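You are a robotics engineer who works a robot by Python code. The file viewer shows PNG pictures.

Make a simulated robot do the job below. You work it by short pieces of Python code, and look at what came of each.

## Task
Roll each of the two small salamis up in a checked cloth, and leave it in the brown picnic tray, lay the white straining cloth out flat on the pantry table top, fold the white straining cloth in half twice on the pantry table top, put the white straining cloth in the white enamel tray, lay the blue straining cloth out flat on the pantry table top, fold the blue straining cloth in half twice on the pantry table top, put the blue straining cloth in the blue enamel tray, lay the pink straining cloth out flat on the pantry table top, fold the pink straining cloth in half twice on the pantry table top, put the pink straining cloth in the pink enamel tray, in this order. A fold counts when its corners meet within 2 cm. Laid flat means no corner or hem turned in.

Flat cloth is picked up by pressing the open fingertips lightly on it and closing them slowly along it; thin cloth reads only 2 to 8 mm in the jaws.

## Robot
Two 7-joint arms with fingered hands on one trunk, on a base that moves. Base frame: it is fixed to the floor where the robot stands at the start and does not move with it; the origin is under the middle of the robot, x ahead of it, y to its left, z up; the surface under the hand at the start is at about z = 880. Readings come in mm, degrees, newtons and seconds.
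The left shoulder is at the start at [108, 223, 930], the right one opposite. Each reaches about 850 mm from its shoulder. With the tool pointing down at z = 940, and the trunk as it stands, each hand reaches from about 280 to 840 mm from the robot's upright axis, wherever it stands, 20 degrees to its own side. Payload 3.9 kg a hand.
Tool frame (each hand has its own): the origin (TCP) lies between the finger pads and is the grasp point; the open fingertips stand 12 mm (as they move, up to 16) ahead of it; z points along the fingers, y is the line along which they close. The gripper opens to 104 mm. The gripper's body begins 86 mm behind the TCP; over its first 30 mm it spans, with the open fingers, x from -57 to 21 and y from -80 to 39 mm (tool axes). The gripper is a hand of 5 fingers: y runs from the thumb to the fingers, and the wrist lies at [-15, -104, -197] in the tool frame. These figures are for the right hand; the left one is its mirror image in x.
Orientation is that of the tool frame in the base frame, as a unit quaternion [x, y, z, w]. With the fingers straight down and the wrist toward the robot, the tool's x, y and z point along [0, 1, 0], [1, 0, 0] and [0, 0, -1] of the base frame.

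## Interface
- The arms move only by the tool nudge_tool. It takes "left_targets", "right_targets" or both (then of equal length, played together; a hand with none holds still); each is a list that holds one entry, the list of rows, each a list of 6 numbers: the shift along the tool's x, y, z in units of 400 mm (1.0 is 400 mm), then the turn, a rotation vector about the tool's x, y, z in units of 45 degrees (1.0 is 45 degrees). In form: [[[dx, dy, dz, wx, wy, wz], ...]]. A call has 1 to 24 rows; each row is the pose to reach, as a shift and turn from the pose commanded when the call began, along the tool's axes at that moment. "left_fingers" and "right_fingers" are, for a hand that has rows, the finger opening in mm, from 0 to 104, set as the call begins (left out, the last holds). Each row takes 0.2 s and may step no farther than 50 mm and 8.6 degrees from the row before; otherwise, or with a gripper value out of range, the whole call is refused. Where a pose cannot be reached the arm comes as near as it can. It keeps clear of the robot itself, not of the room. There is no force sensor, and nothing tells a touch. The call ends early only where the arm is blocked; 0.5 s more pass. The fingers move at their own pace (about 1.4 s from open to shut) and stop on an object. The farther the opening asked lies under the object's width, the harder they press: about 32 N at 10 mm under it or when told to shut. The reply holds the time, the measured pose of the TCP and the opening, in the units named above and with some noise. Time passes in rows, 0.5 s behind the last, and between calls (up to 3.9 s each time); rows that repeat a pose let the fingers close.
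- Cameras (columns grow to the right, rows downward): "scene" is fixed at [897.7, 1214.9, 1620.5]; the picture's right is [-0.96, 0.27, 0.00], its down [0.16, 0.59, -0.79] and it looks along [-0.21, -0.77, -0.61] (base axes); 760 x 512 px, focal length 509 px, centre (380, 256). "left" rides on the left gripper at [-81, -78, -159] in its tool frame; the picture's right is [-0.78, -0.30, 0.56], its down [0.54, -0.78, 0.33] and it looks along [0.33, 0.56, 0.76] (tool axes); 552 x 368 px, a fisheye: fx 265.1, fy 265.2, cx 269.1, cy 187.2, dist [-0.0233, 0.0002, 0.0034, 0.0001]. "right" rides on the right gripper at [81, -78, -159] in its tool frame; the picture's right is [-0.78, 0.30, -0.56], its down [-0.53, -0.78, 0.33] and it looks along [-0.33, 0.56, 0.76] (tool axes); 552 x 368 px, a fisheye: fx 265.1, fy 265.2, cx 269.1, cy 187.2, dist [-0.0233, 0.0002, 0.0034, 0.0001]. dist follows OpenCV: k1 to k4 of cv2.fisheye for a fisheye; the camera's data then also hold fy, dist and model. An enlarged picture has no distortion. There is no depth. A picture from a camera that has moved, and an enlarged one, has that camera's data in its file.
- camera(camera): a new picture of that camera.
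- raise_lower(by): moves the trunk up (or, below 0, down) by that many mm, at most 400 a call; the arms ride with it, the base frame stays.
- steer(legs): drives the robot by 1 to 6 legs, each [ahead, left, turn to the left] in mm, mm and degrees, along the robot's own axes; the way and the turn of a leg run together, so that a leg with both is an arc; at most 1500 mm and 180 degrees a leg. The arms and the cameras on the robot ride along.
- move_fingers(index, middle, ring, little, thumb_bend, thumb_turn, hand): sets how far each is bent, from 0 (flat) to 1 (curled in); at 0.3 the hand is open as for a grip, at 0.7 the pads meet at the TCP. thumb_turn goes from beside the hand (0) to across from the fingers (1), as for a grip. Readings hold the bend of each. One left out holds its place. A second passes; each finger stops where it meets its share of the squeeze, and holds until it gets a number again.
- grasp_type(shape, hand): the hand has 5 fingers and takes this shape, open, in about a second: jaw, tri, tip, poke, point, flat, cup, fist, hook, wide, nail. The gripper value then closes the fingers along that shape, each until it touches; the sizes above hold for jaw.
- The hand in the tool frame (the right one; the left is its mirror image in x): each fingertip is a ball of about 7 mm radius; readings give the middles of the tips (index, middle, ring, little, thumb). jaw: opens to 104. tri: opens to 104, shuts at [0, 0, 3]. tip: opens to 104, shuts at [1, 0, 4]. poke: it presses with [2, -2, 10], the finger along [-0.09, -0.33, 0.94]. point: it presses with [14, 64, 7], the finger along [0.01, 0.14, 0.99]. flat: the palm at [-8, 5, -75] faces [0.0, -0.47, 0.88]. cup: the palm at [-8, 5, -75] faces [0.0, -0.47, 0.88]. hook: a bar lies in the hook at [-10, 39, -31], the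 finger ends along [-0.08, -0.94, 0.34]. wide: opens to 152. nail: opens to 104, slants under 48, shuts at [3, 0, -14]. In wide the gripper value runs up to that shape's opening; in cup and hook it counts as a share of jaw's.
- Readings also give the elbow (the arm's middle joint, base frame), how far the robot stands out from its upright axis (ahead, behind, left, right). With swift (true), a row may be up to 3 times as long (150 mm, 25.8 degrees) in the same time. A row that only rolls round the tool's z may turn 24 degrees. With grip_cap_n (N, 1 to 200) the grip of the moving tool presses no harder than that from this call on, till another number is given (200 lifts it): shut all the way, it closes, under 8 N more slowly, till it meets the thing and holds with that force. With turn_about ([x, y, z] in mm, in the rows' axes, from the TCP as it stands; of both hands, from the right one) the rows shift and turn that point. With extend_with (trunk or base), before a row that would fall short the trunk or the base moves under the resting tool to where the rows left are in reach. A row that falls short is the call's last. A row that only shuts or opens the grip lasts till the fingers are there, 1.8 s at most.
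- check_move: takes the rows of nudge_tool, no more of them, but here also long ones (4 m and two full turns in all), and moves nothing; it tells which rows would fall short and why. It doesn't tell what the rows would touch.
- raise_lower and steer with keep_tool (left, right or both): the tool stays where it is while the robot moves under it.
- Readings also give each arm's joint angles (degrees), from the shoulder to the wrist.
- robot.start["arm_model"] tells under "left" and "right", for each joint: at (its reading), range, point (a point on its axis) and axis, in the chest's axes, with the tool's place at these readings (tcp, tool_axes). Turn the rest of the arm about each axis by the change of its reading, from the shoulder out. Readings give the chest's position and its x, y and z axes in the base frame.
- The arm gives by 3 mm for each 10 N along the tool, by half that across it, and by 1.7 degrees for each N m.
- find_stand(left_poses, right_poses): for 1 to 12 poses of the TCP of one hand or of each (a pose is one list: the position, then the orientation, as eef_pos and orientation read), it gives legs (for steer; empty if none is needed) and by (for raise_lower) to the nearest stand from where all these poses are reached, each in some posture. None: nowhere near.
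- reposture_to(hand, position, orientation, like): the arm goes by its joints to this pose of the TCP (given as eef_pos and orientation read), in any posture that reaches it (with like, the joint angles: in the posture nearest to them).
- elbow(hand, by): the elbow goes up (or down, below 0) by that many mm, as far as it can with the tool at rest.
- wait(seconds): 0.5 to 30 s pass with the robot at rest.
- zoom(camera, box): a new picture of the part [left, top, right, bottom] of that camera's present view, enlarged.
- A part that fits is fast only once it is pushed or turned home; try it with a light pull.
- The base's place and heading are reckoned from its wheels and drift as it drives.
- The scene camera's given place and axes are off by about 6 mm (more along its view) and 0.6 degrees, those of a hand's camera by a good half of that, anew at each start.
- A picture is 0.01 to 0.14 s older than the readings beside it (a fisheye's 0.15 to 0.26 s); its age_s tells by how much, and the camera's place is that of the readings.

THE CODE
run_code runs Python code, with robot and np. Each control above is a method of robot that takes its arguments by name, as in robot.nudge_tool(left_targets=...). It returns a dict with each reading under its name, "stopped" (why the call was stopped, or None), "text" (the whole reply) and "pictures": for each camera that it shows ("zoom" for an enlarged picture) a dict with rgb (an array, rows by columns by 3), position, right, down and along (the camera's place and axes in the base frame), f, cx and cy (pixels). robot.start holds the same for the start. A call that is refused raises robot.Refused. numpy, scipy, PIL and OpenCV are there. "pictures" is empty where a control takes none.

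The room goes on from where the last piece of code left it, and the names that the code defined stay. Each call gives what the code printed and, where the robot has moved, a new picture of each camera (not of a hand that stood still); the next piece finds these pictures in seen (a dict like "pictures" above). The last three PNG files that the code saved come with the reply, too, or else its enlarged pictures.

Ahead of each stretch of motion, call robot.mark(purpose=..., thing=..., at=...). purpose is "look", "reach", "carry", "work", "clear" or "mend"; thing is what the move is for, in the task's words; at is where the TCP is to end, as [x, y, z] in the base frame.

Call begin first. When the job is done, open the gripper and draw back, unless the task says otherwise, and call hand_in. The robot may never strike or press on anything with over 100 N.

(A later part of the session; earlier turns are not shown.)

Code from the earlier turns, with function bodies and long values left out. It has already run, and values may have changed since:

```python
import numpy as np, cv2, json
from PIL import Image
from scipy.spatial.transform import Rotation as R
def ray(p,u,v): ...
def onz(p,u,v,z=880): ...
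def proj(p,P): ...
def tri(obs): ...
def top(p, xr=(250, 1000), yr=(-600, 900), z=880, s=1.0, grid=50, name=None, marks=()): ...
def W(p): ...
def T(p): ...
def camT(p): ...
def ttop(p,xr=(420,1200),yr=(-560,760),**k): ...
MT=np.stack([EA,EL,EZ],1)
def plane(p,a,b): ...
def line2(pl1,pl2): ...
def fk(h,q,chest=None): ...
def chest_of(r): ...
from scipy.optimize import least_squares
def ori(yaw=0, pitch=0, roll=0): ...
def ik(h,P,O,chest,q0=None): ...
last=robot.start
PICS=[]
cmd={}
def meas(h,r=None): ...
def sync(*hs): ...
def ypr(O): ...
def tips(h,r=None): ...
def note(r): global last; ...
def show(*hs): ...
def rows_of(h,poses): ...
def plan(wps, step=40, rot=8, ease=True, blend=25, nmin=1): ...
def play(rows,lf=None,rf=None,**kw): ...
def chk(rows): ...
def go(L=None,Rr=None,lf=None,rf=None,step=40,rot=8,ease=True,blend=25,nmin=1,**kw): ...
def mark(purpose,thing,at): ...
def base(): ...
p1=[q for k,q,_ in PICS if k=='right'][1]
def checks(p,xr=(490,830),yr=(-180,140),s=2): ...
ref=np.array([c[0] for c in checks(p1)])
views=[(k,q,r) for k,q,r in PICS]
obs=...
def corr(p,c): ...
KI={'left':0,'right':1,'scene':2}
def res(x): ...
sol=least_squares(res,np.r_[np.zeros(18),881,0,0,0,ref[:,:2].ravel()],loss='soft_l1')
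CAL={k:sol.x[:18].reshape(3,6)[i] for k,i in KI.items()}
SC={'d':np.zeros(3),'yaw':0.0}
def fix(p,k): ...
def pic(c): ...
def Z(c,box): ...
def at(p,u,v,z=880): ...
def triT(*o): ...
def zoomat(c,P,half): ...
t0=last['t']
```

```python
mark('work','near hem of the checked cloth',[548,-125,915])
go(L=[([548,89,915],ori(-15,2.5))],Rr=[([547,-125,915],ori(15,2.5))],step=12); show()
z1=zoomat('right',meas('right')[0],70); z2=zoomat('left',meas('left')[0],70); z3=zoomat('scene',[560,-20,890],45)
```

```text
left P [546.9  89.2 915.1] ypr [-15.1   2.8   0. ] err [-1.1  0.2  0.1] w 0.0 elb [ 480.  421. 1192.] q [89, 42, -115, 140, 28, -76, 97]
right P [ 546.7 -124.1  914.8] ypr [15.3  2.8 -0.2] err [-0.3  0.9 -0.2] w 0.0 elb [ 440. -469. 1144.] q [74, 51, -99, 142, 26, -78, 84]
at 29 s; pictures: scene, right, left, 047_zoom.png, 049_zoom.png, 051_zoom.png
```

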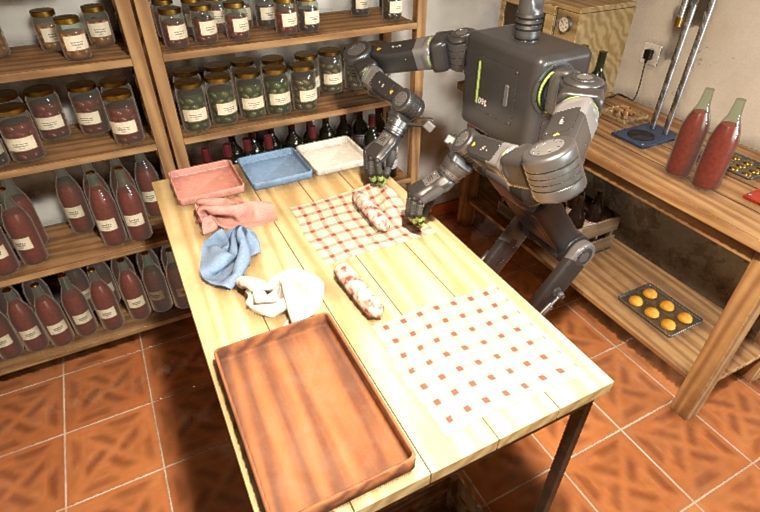

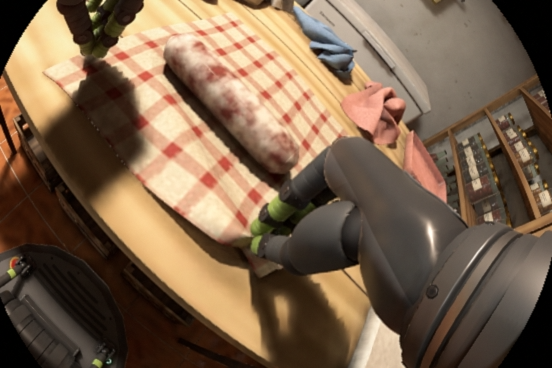

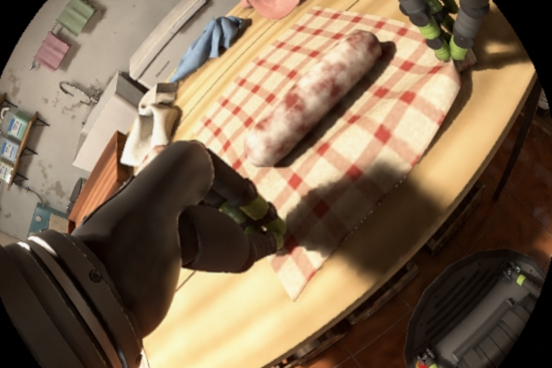

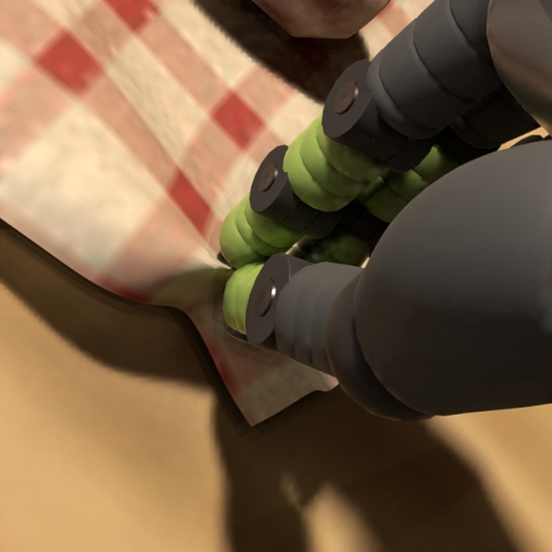

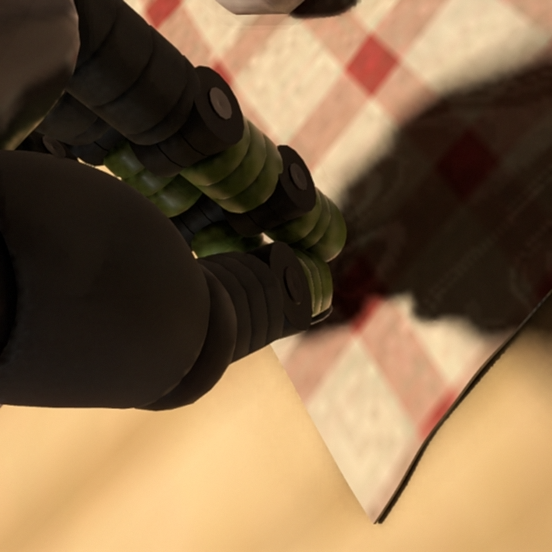

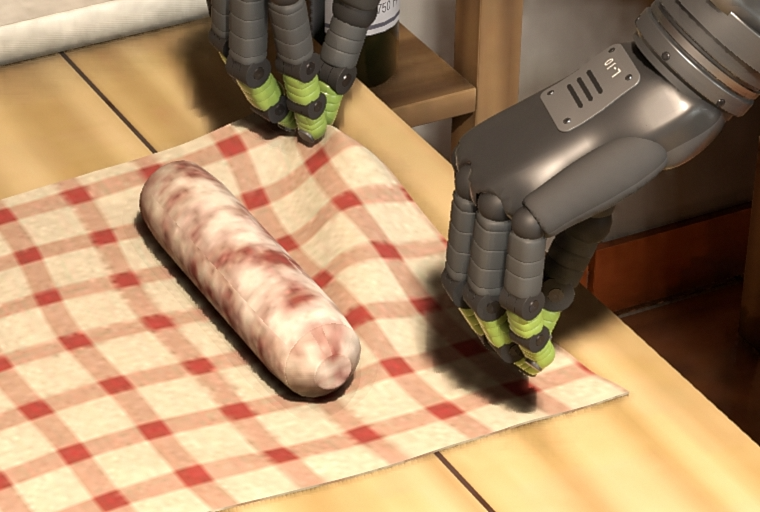

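```python
print(at(z2,377,521,882).round(),at(z2,548,297,882).round(),at(z2,275,347,882).round())
mark('mend','near hem of the checked cloth',[552,93,890])
go(L=[([552,93,912],ori(-15,1.5))],lf=55)
go(L=[([552,93,889.5],ori(-15,1.5))],step=12); show('left'); print(tips('left').round(1))
go(L=[([553,93,889.5],ori(-15,1.5))],lf=0,nmin=5,grip_cap_n=5); show('left'); print(tips('left').round(1))
z2=zoomat('left',meas('left')[0],70); z3=zoomat('scene',[560,60,890],35); z1=zoomat('right',meas('left')[0],40)
```

```text
[505. 115. 882.] [516.  57. 882.] [551. 114. 882.]
left P [551.6  92.4 892.2] ypr [-15.1   1.6   0.2] err [-0.4 -0.6  2.7] w 53.9 elb [ 477.  422. 1180.] q [87, 42, -116, 137, 26, -74, 96]
[[584.   77.5 888.5]
 [586.8  93.9 889.4]
 [593.2 110.5 892.5]
 [597.8 123.7 906.4]
 [516.9 102.9 887.9]]
left P [551.4  92.2 892.5] ypr [-15.1   1.6   0.2] err [-1.6 -0.8  3. ] w 0.0 elb [ 477.  420. 1184.] q [87, 42, -116, 137, 26, -74, 96]
[[549.1  86.4 889. ]
 [555.2 102.5 887.5]
 [558.7 120.  893. ]
 [565.5 132.7 905.4]
 [536.6  97.6 889.9]]
at 34 s; pictures: scene, left, 057_zoom.png, 059_zoom.png, 061_zoom.png
```

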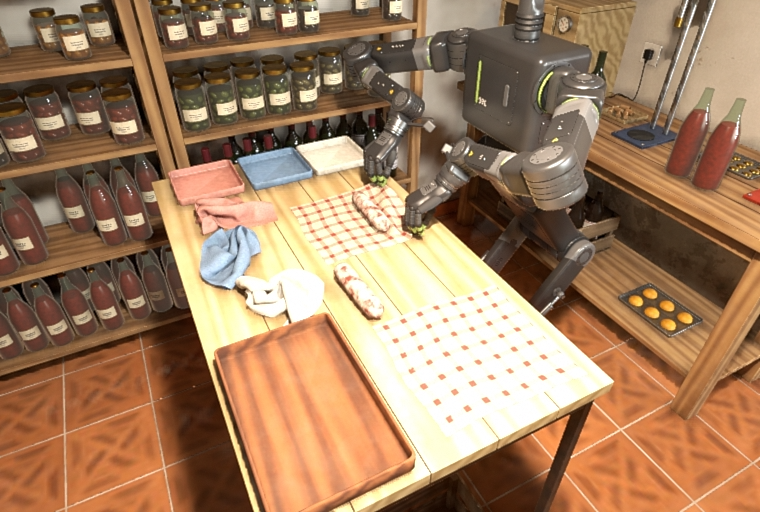

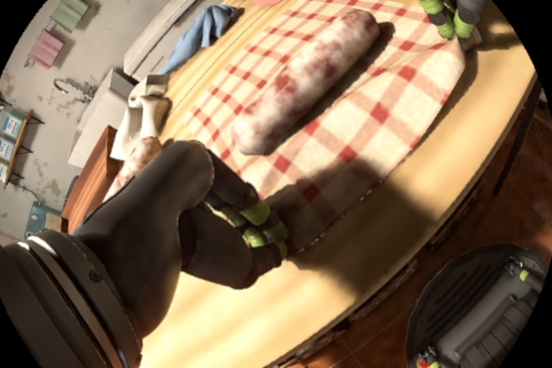

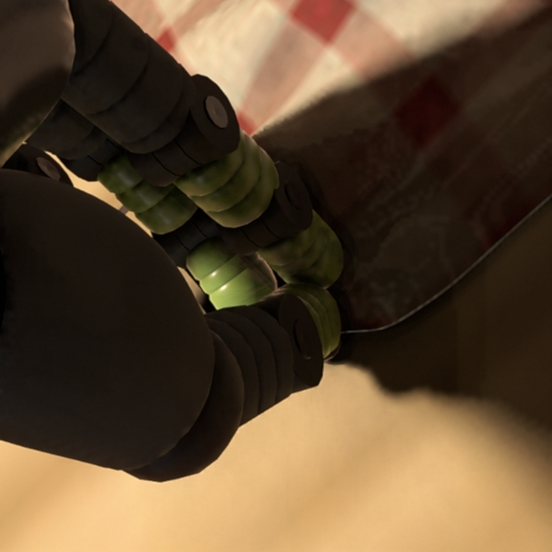

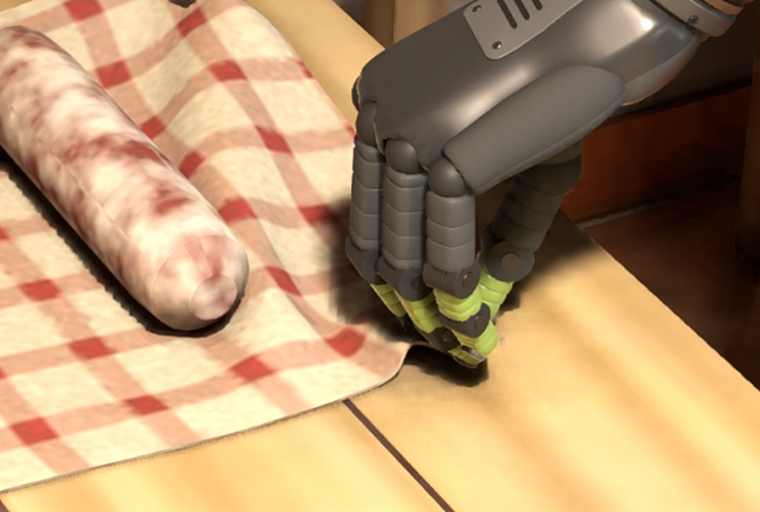

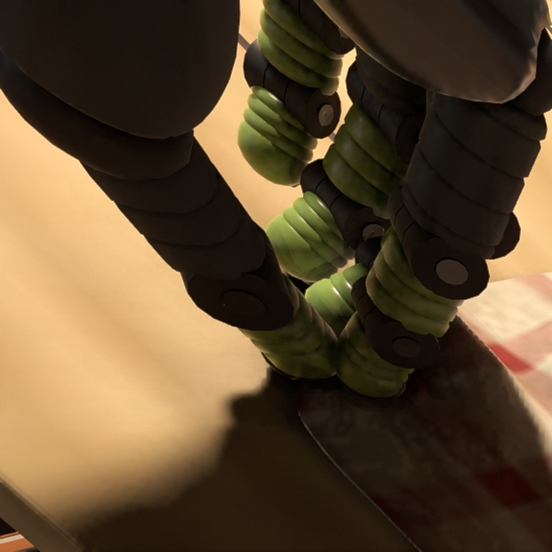

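```python
mark('work','near hem of the checked cloth',[550,92,915])
go(L=[([550,92,915],ori(-15,1.5))],step=12); show('left'); print(last['left_fingertips'],last['right_fingertips'])
z2=zoomat('left',meas('left')[0],70); z3=zoomat('scene',[560,60,890],35); z1=zoomat('left',meas('right')[0],35)
```

```text
left P [549.6  93.4 913.6] ypr [-15.1   1.8   0.2] err [-0.4  1.4 -1.4] w 0.0 elb [ 476.  425. 1197.] q [90, 42, -114, 139, 30, -75, 96]
[[-5.6, -0.8, 2.9], [11.5, 1.4, 3.1], [28.7, -0.2, -0.4], [42.7, 1.8, -12.3], [0.3, -8.7, 2.0]] [[6.2, 1.2, 4.2], [-10.7, 1.8, 5.2], [-27.8, 0.4, 1.4], [-41.8, 3.0, -12.0], [-1.3, -8.7, 4.6]]
at 35 s; pictures: scene, left, 065_zoom.png, 067_zoom.png, 069_zoom.png
```

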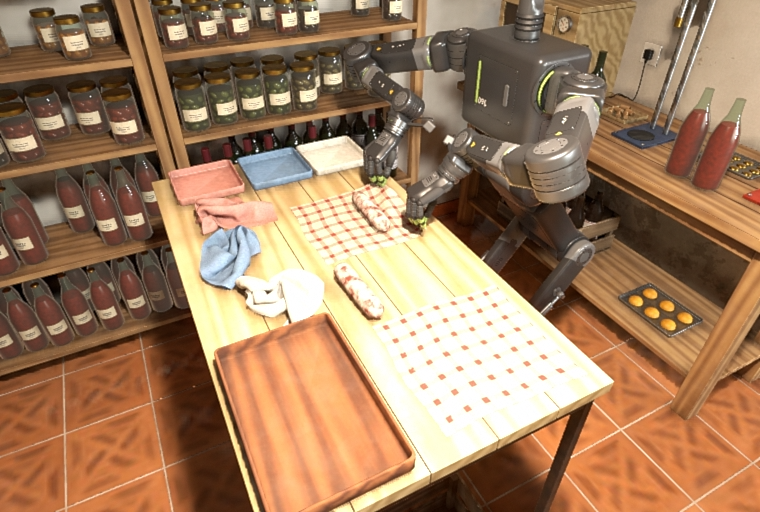

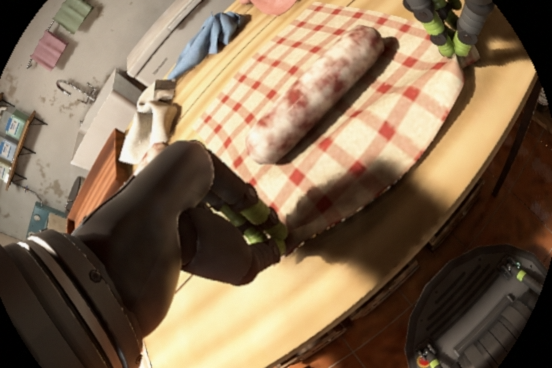

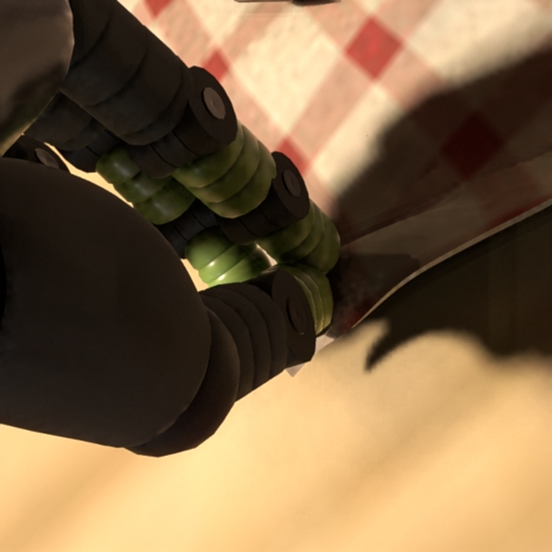

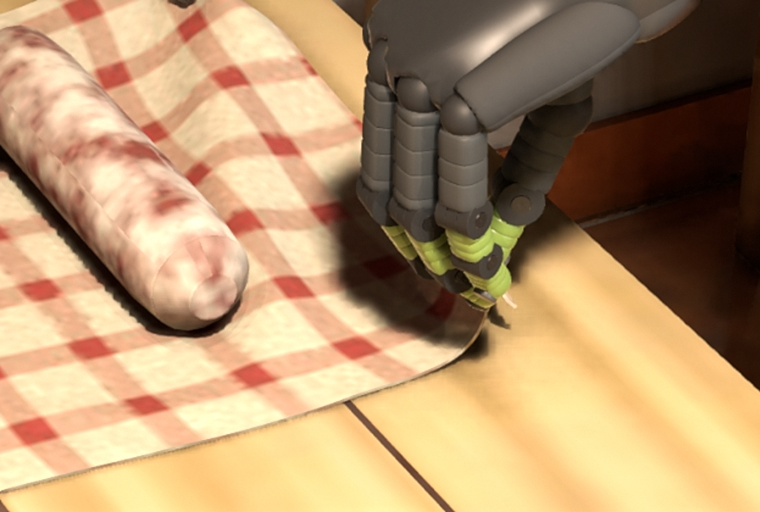

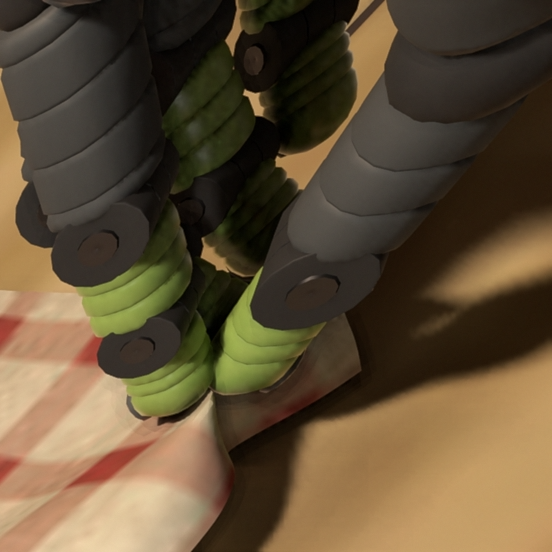

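```python
mark('work','checked cloth over the first salami',[658,-125,926])
arc=[(565,945,0),(598,968,-5),(630,970,-10),(652,953,-16),(659,926,-20)]
go(L=[([a+2,92,z],ori(-15,p_)) for a,z,p_ in arc],Rr=[([a,-125,z],ori(15,p_)) for a,z,p_ in arc],step=20,blend=10); show()
z3=zoomat('scene',[640,-10,900],45); z2=zoomat('left',[650,0,900],90);  z1=zoomat('right',[650,-30,900],90)
```

```text
left P [660.9  93.1 925.7] ypr [-15.1 -19.9   0. ] err [-0.1  1.1 -0.3] w 0.0 elb [ 508.  378. 1233.] q [97, 32, -109, 102, 76, -64, 59]
right P [ 657.7 -124.4  926.2] ypr [ 15.5 -19.8  -0. ] err [-1.3  0.6  0.2] w 0.0 elb [ 495. -418. 1176.] q [84, 38, -92, 104, 69, -74, 54]
at 37 s; pictures: scene, right, left, 073_zoom.png, 075_zoom.png, 077_zoom.png
```

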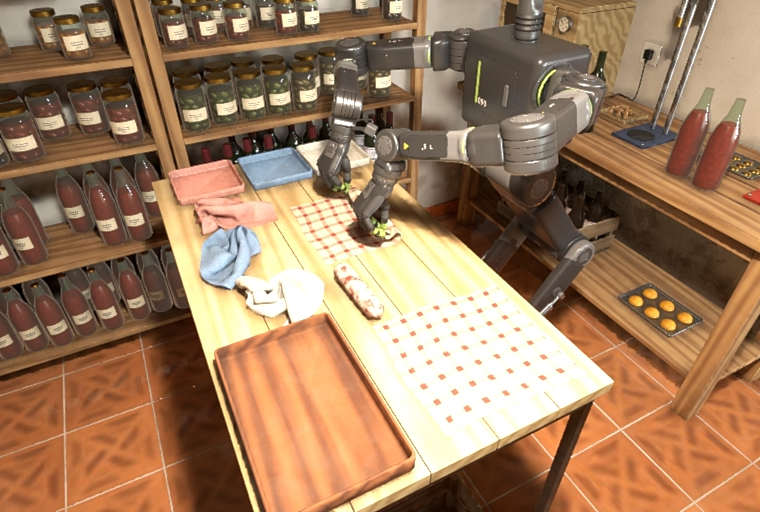

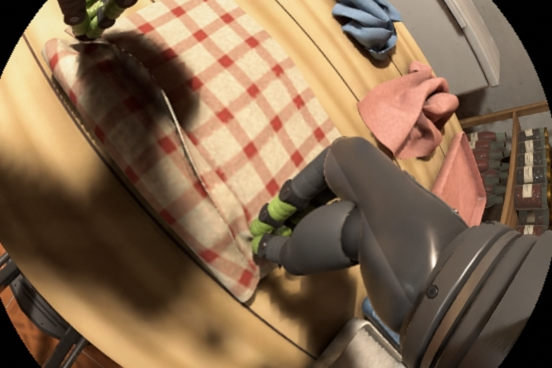

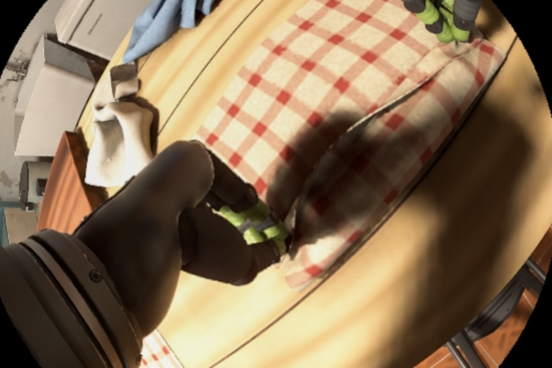

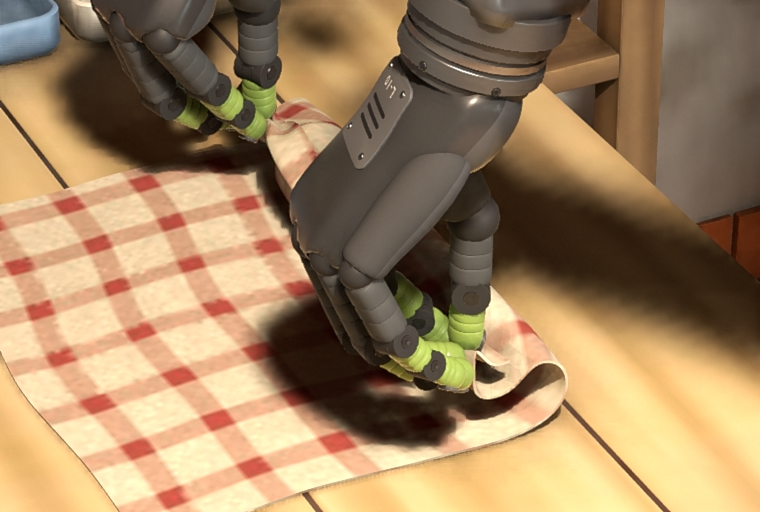

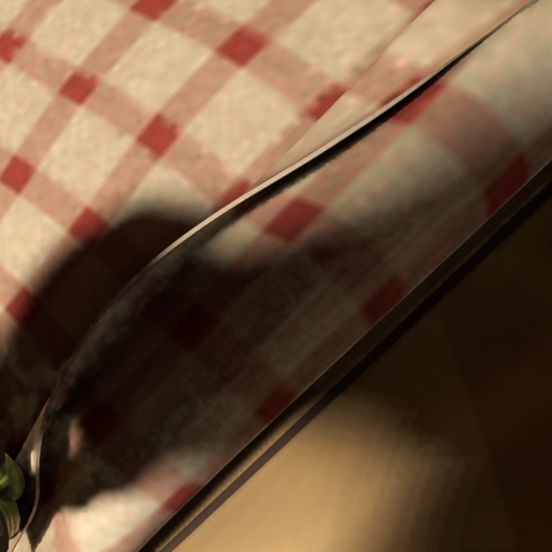

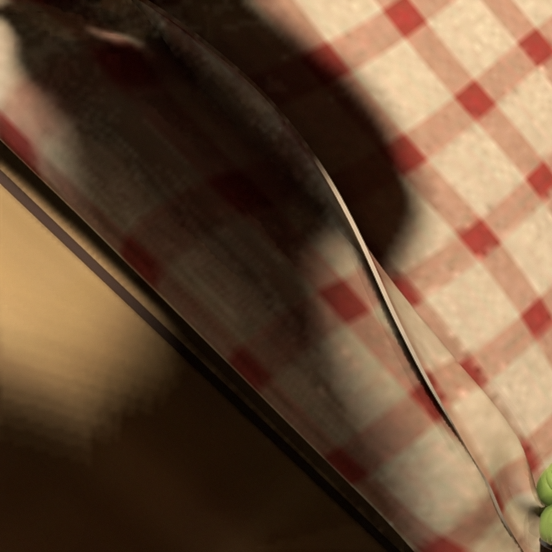

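```python
mark('work','checked cloth over the first salami',[667,-125,920])
go(L=[([670,92,919],ori(-15,-22))],Rr=[([667,-125,920],ori(15,-22))],step=8)
mark('clear','checked cloth over the first salami',[690,-150,985])
go(L=[([674,96,926],ori(-15,-22)),([690,125,975],ori(-15,-15)),([670,190,1010],ori(-15,0))],Rr=[([671,-129,927],ori(15,-22)),([685,-145,975],ori(15,-15)),([640,-140,1000],ori(15,0))],lf=26,rf=26,step=22,blend=8); show()
z3=zoomat('scene',[660,-10,900],45); z2=zoomat('left',[650,0,900],70);  z1=zoomat('right',[650,-30,900],80)
```

```text
left P [ 671.3  190.6 1011.1] ypr [-15.    0.3   0. ] err [1.3 0.6 1.1] w 26.0 elb [ 411.  485. 1251.] q [105, 58, -108, 120, 63, -58, 57]
right P [ 638.6 -138.8 1001. ] ypr [15.3 -0.   0. ] err [-1.4  1.2  1. ] w 27.1 elb [ 449. -466. 1199.] q [88, 51, -89, 126, 54, -73, 66]
at 41 s; pictures: scene, right, left, 082_zoom.png, 084_zoom.png, 086_zoom.png
```

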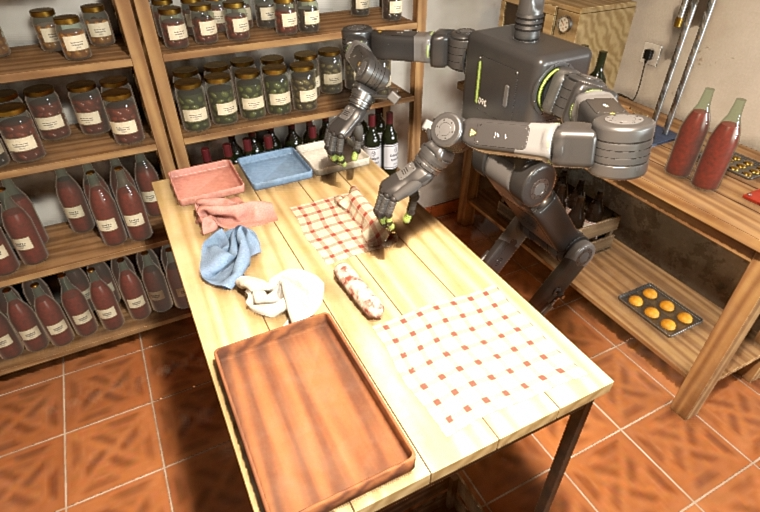

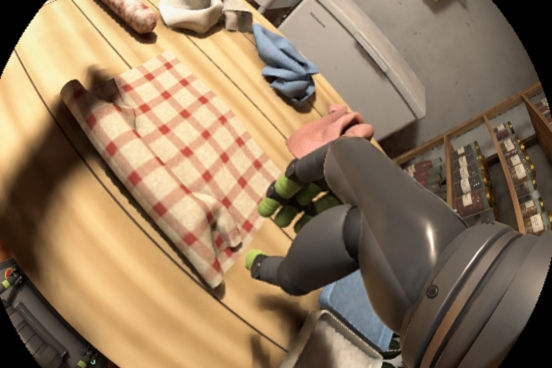

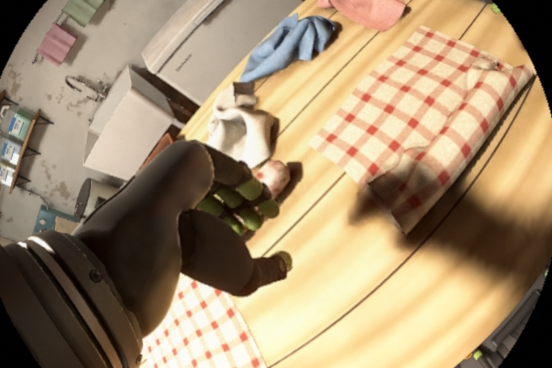

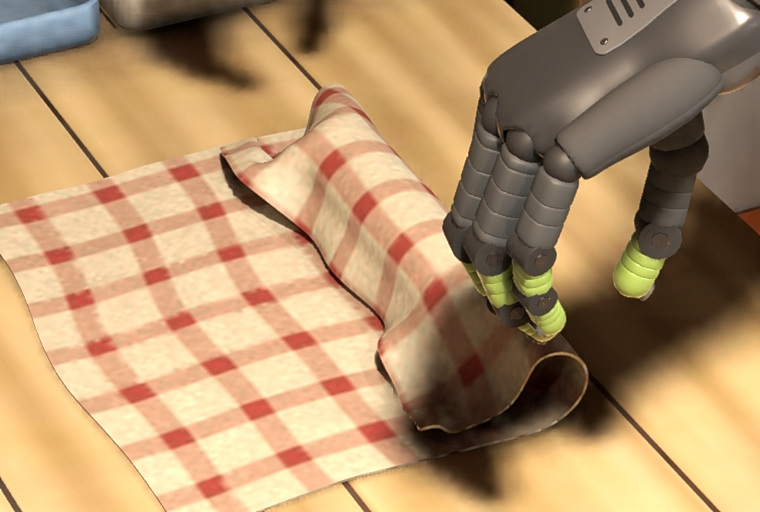

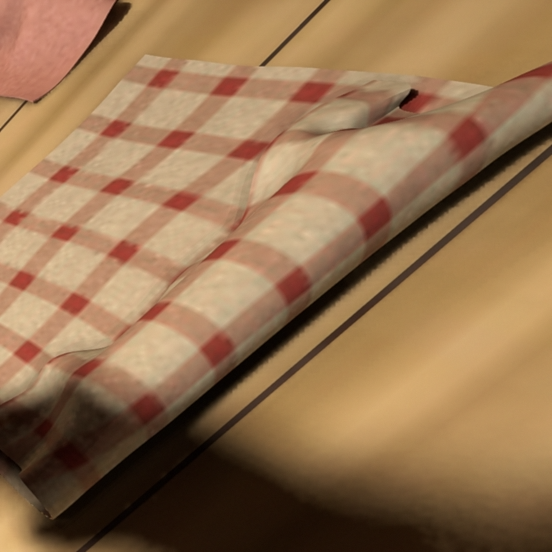

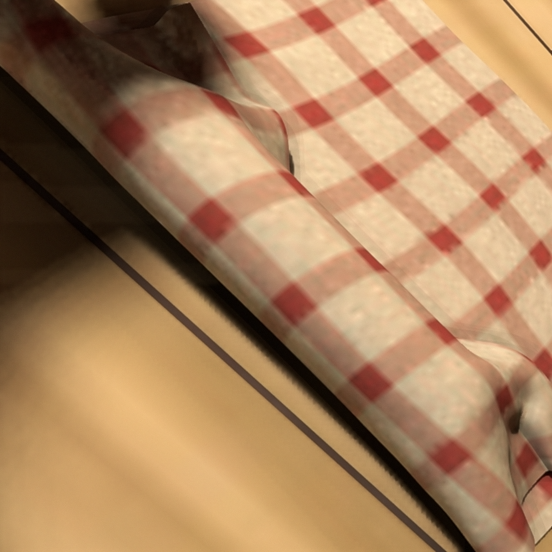

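```python
pr=pic('right');pl=pic('left')
ttop(pr,xr=(560,860),yr=(-220,180),z=902,s=2,name='t1.png');ttop(pl,xr=(560,860),yr=(-220,180),z=902,s=2,name='t2.png')
mark('reach','first salami in its cloth',[540,-8,915])
r=note(robot.grasp_type(shape='flat',hand='right')); print(r['right_fingertips'],r['right_bend'],r['right_gripper_width'])
n=np.array([0,-.47,.88]);d=np.array([0,.88,.47]); F=np.array(r['right_fingertips'])-[-8,5,-75]; print((F@n).round(1),(F@d).round(1))
z3=zoomat('scene',meas('right')[0]+[0,0,60],60); Image.fromarray(z3['rgb']).save('t3.png')
```

```text
[[11.3, 92.3, -20.2], [-9.3, 102.0, -14.2], [-32.1, 92.8, -19.0], [-54.2, 70.4, -29.6], [45.5, 53.1, -44.4]] [0.05, 0.03, 0.04, 0.11, 0.33, 0.19] 95.8
[7.2 7.9 8.  9.2 4.3] [102.6 113.9 103.6  78.9  56.7]
at 42 s; pictures: scene, right, t1.png, t2.png, t3.png
```

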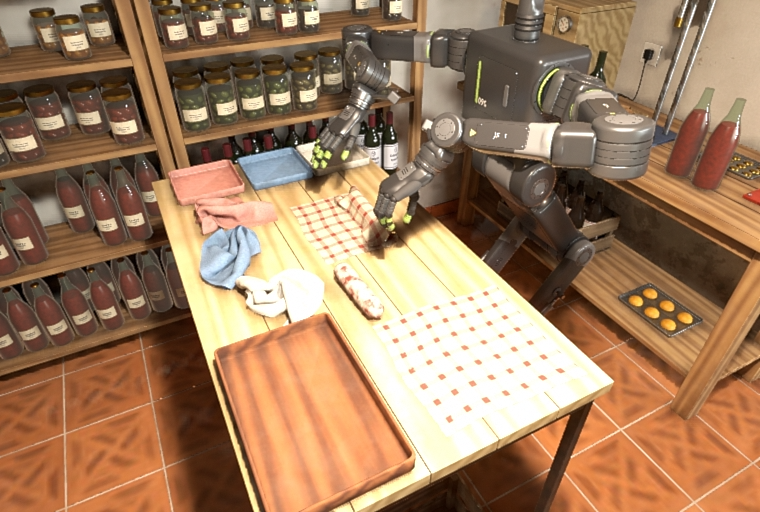

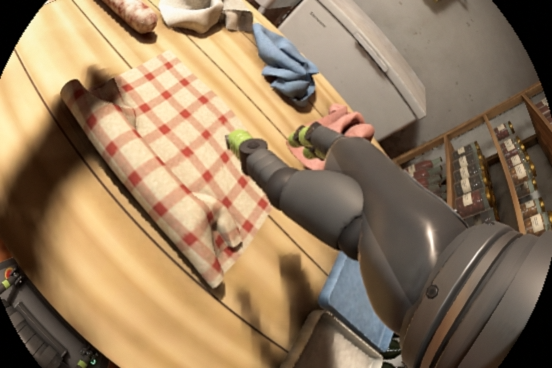

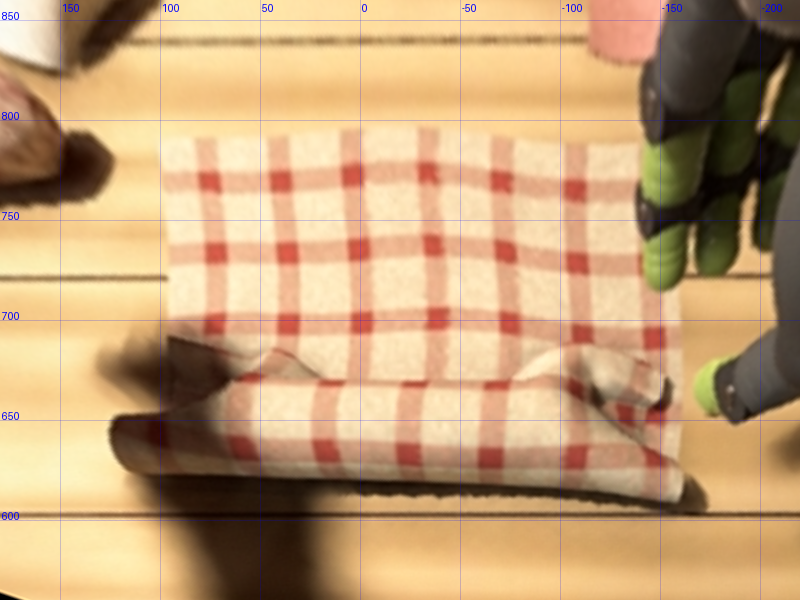

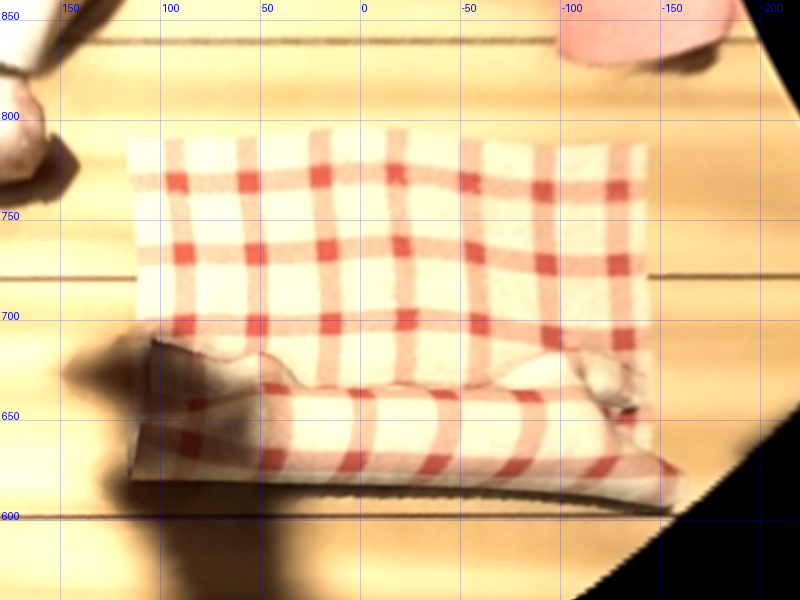

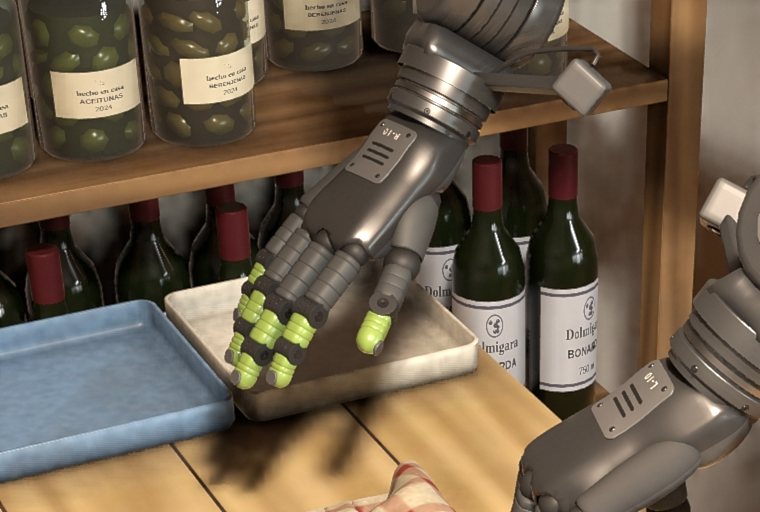

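```python
r=note(robot.move_fingers(index=0,middle=0,ring=0,little=0,thumb_bend=0.1,thumb_turn=0,hand='right')); print(r['right_fingertips'],r['right_bend'],r['right_gripper_width'])
F=np.array(r['right_fingertips'])-[-8,5,-75]; print((F@n).round(1),(F@d).round(1))
def flatpose(h,a,l,z,dc,nc,pitch=28,yaw=0):
    # TCP pose that puts the point (dc along the fingers, nc out of the palm, x=-/+15) at (a,l,z)
    sx=1 if h=='right' else -1
    q=np.array([-15*sx,5,-75])+dc*d+nc*n; O=ori(yaw,pitch); return np.array([a,l,z])-O@q,O
rw=plan({'right':[flatpose('right',643,-20,960,97,7),flatpose('right',643,-20,925,97,7)]}); print(rw['right'][-1][0],chk(rw))
ch=lambda: (T(last['chest position']),MT.T@np.array(last['chest axes']).T)
q,e,el=ik('right',*rw['right'][-1],ch(),last['right_joint angles']); print(q.round(),e,el.round())
```

```text
[[11.4, 96.5, -25.4], [-11.1, 104.9, -18.9], [-32.7, 97.9, -24.0], [-54.9, 76.0, -36.7], [74.8, 36.0, -51.6]] [0.0, 0.0, 0.0, 0.0, 0.33, 0.07] 76.1
[0.6 2.4 1.2 0.3 6. ] [103.8 114.3 105.7  80.5  38.3]
[577.03696692  -5.         863.59457949] every row is in reach
right fingertips at the last pose, as now bent (base frame): [[634.0, 138.0, 931.0], [650.0, 118.0, 929.0], [645.0, 94.0, 931.0], [625.0, 68.0, 932.0], [557.0, 186.0, 927.0]]
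[  60.   16. -111.  121.  -12. -108.  107.] 0.0045756888219755055 [ 495. -301. 1038.]
at 43 s; pictures: scene, right
```

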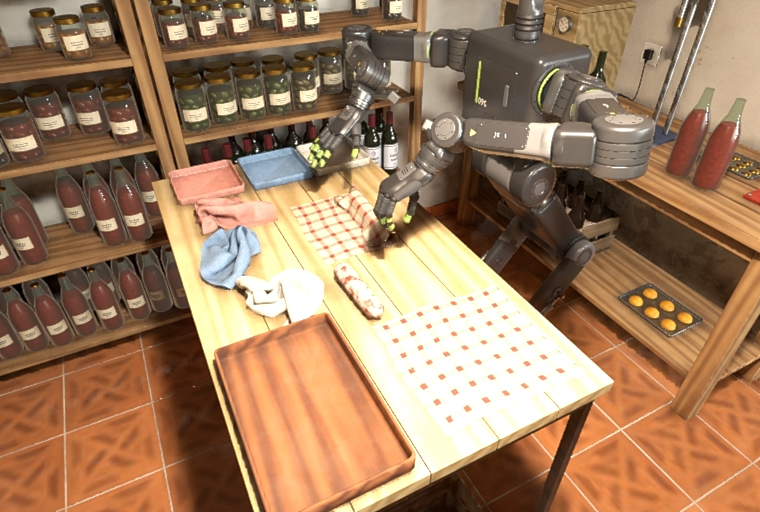

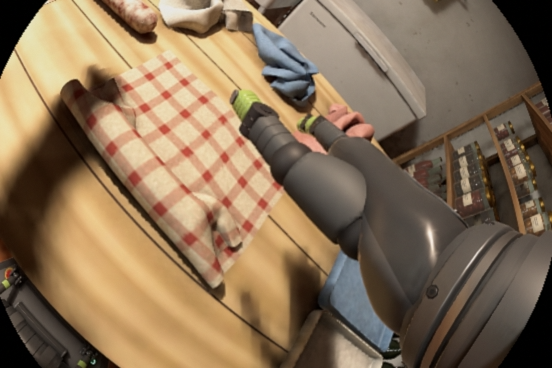

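```python
P,O=flatpose('right',641,-12,921,96,8.5)
mark('reach','first salami in its cloth',P)
go(Rr=[flatpose('right',641,-12,955,96,8.5),(P,O)],step=30,blend=15); show('right'); print(tips('right').round(1),last['right_bend'])
z3=zoomat('scene',[640,-10,910],45); z2=zoomat('left',[640,-20,915],60)
```

```text
right P [575.2   5.  860. ] ypr [ 0.  28.4 -0.1] err [-0.8  2.  -1.1] w 154.4 elb [ 503. -286. 1043.] q [62, 13, -113, 119, -10, -109, 110]
[[648.3  17.3 929.2]
 [659.8  -5.6 927.6]
 [649.7 -26.2 927.7]
 [625.8 -49.8 932.3]
 [509.6 113.4 917.7]] [0.0, 0.0, 0.0, 0.0, 0.34, 0.02]
at 46 s; pictures: scene, right, 099_zoom.png, 101_zoom.png
```

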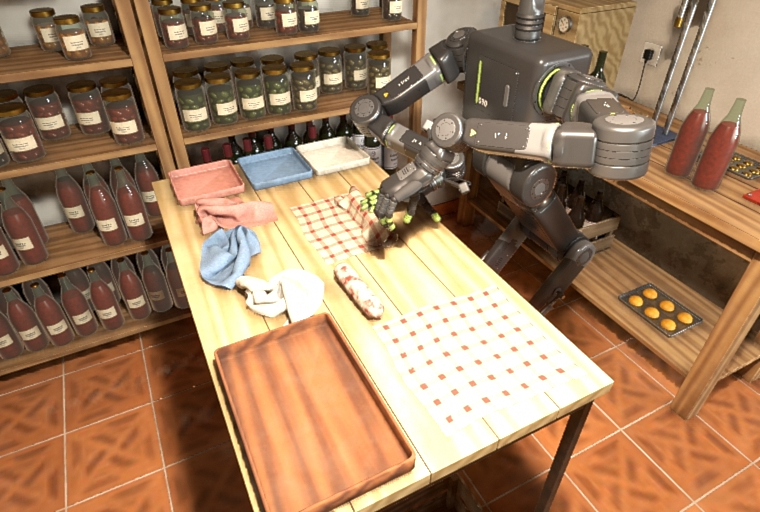

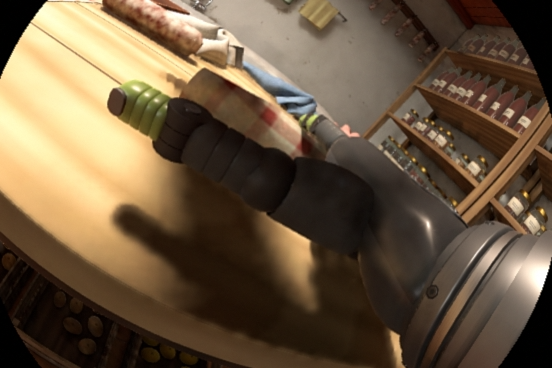

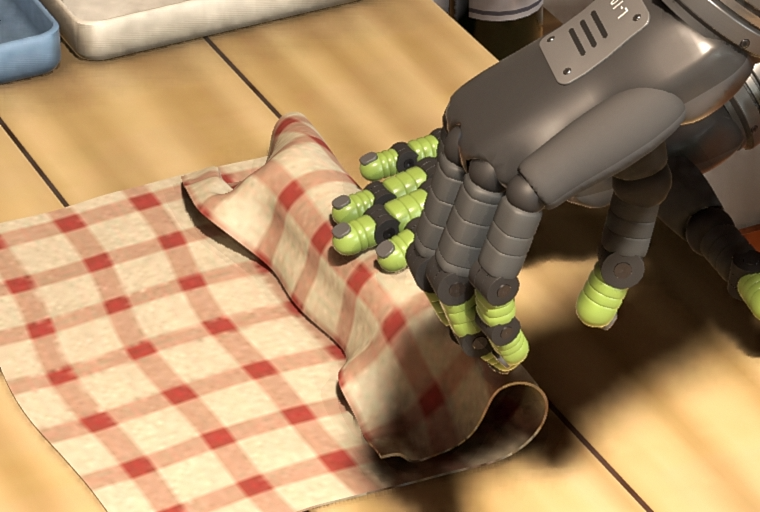

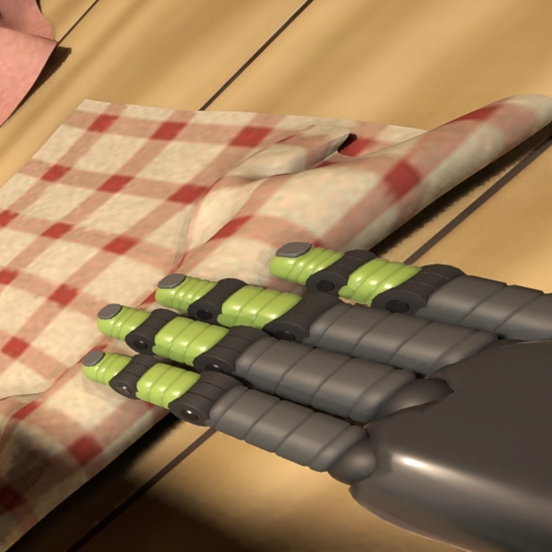

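```python
P,O=cmd['right']; P1=P+[0,0,-4]
mark('work','roll the first salami up in the checked cloth',P1+[80,0,0])
go(Rr=[(P1,O)]); show('right'); print(tips('right').round(1),last['right_bend'])
go(Rr=[(P1+[80,0,0],O)],step=14); show('right'); print(tips('right').round(1),last['right_bend'])
z3=zoomat('scene',[680,-10,910],45); z2=zoomat('left',[680,-20,915],60)
```

```text
right P [574.2   6.4 857.6] ypr [ 0.1 29.   0. ] err [-1.8  3.4  0.5] w 165.0 elb [ 502. -284. 1042.] q [62, 13, -113, 119, -11, -109, 110]
[[646.7  17.5 929.1]
 [658.2  -3.5 928.3]
 [649.3 -25.5 928.6]
 [624.2 -48.4 930.3]
 [495.  114.9 913.6]] [0.0, 0.0, 0.0, 0.0, 0.09, 0.05]
right P [655.4   5.2 857.9] ypr [ 0.1 28.  -0.1] err [-0.6  2.2  0.8] w 164.5 elb [ 513. -296. 1070.] q [66, 16, -109, 109, -5, -94, 108]
[[728.1  17.6 925. ]
 [740.2  -5.6 925.9]
 [730.5 -28.1 927.9]
 [706.5 -49.5 929.9]
 [577.2 113.9 914.9]] [0.0, 0.0, 0.0, 0.0, 0.13, 0.0]
at 50 s; pictures: scene, right, 106_zoom.png, 108_zoom.png
```

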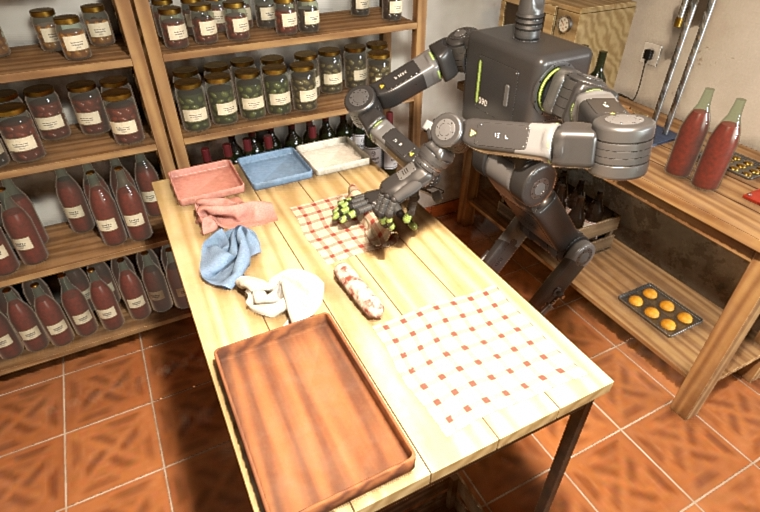

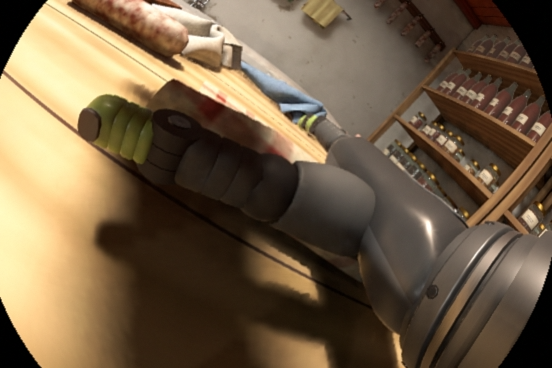

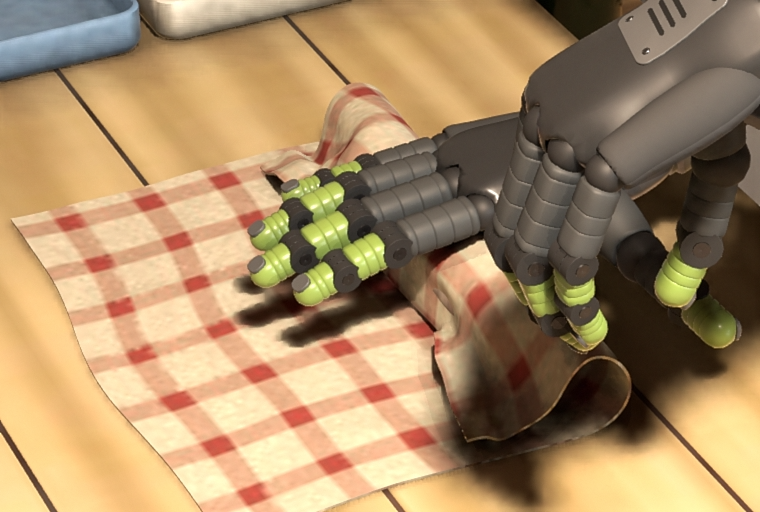

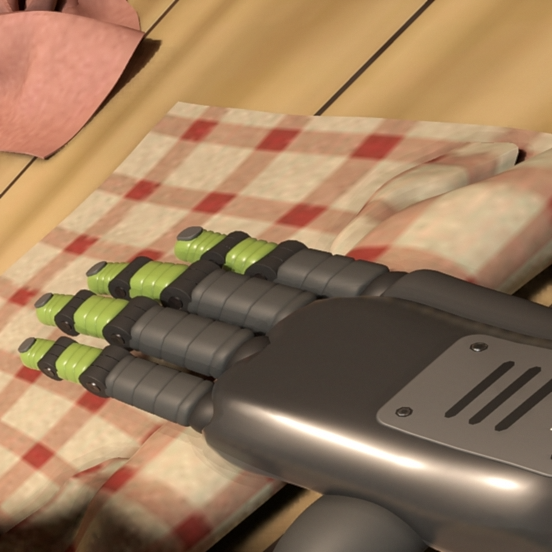

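```python
P,O=cmd['right']; P1=P+[3,0,-11]
mark('work','roll the first salami up in the checked cloth',P1+[70,0,0])
go(Rr=[(P1,O)]); show('right'); print(tips('right').round(1))
go(Rr=[(P1+[70,0,0],O)],step=14); show('right'); print(tips('right').round(1),last['right_bend'])
z3=zoomat('scene',[700,-10,910],45); z2=zoomat('left',[700,-20,915],70); z1=zoomat('right',[690,30,900],70)
```

```text
right P [656.8   5.  851.2] ypr [ 0.2 28.2  0.2] err [-2.3  2.   5.1] w 164.9 elb [ 511. -301. 1066.] q [65, 16, -109, 108, -6, -93, 109]
[[729.2  17.1 918.6]
 [741.   -7.3 917.5]
 [730.4 -27.7 915.8]
 [707.7 -50.1 923.1]
 [578.2 113.3 908.5]]
right P [726.9   7.3 853.4] ypr [ 0.3 27.5 -0.3] err [-2.2  4.3  7.3] w 166.6 elb [ 519. -295. 1083.] q [69, 15, -107, 97, -1, -81, 106]
[[800.1  20.2 919.8]
 [811.9  -4.2 918.7]
 [802.4 -24.  917.3]
 [778.8 -47.  925.1]
 [646.  114.7 911.2]] [0.0, 0.0, 0.0, 0.0, 0.02, 0.04]
at 54 s; pictures: scene, right, 113_zoom.png, 115_zoom.png, 117_zoom.png
```

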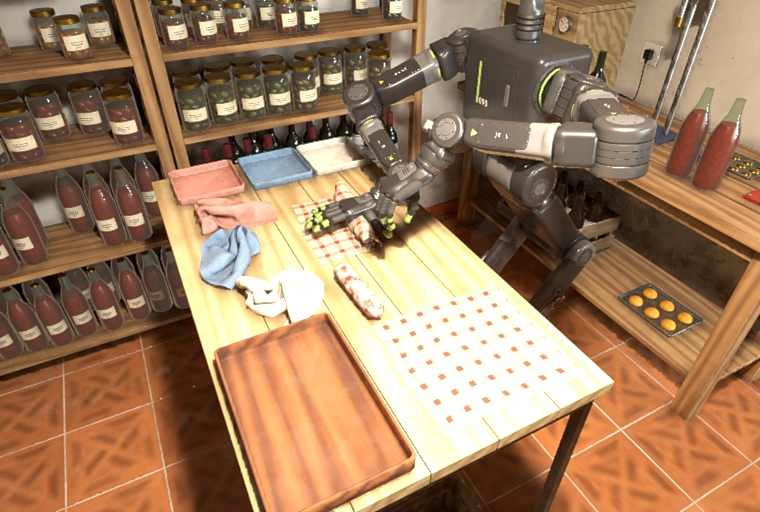

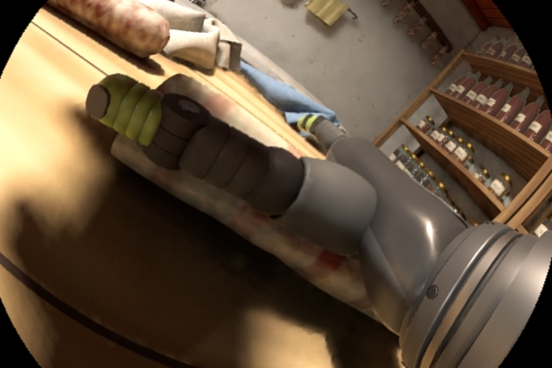

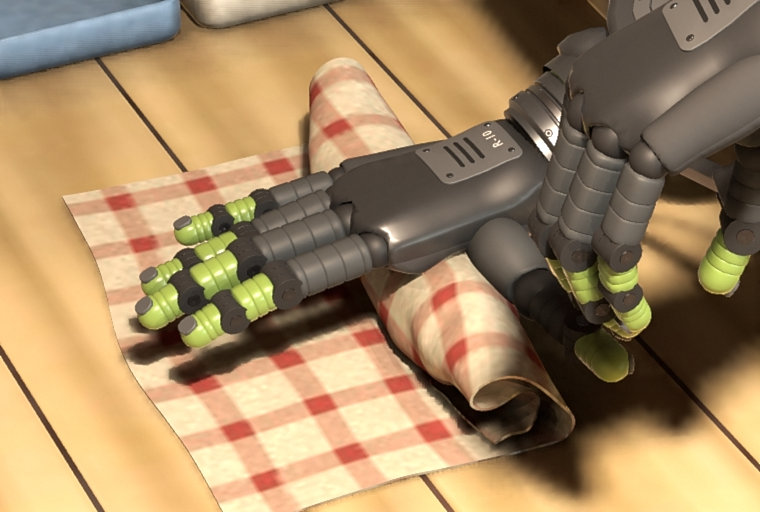

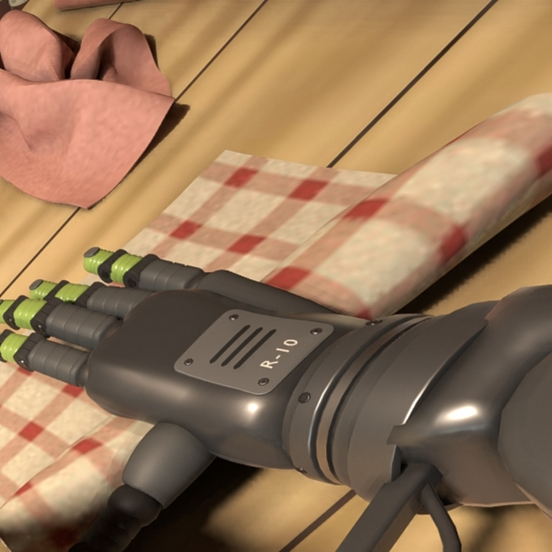

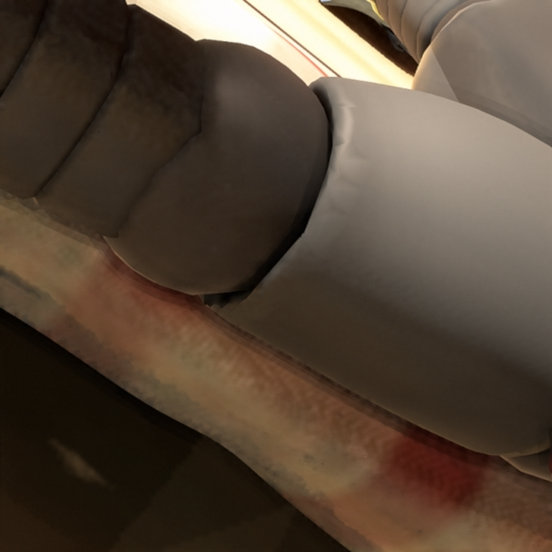

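```python
P,O=cmd['right']
P2,_=flatpose('right',690,-15,938,100,8.5)
mark('work','roll the first salami up in the checked cloth',P2)
go(Rr=[(P+[-2,0,32],O),(P2+[20,0,4],O),(P2,O)],step=30,blend=10); show('right')
pl=pic('left'); ttop(pl,xr=(600,880),yr=(-220,180),z=903,s=2,name='t2.png')
z3=zoomat('scene',[700,-10,910],45); Image.fromarray(z3['rgb']).save('t3.png')
```

```text
right P [619.1   1.6 878.8] ypr [ 0.1 28.1 -0.1] err [-1.9  1.6  0.7] w 166.1 elb [ 513. -298. 1073.] q [67, 16, -110, 117, -5, -102, 108]
at 55 s; pictures: scene, right, t2.png, t3.png
```

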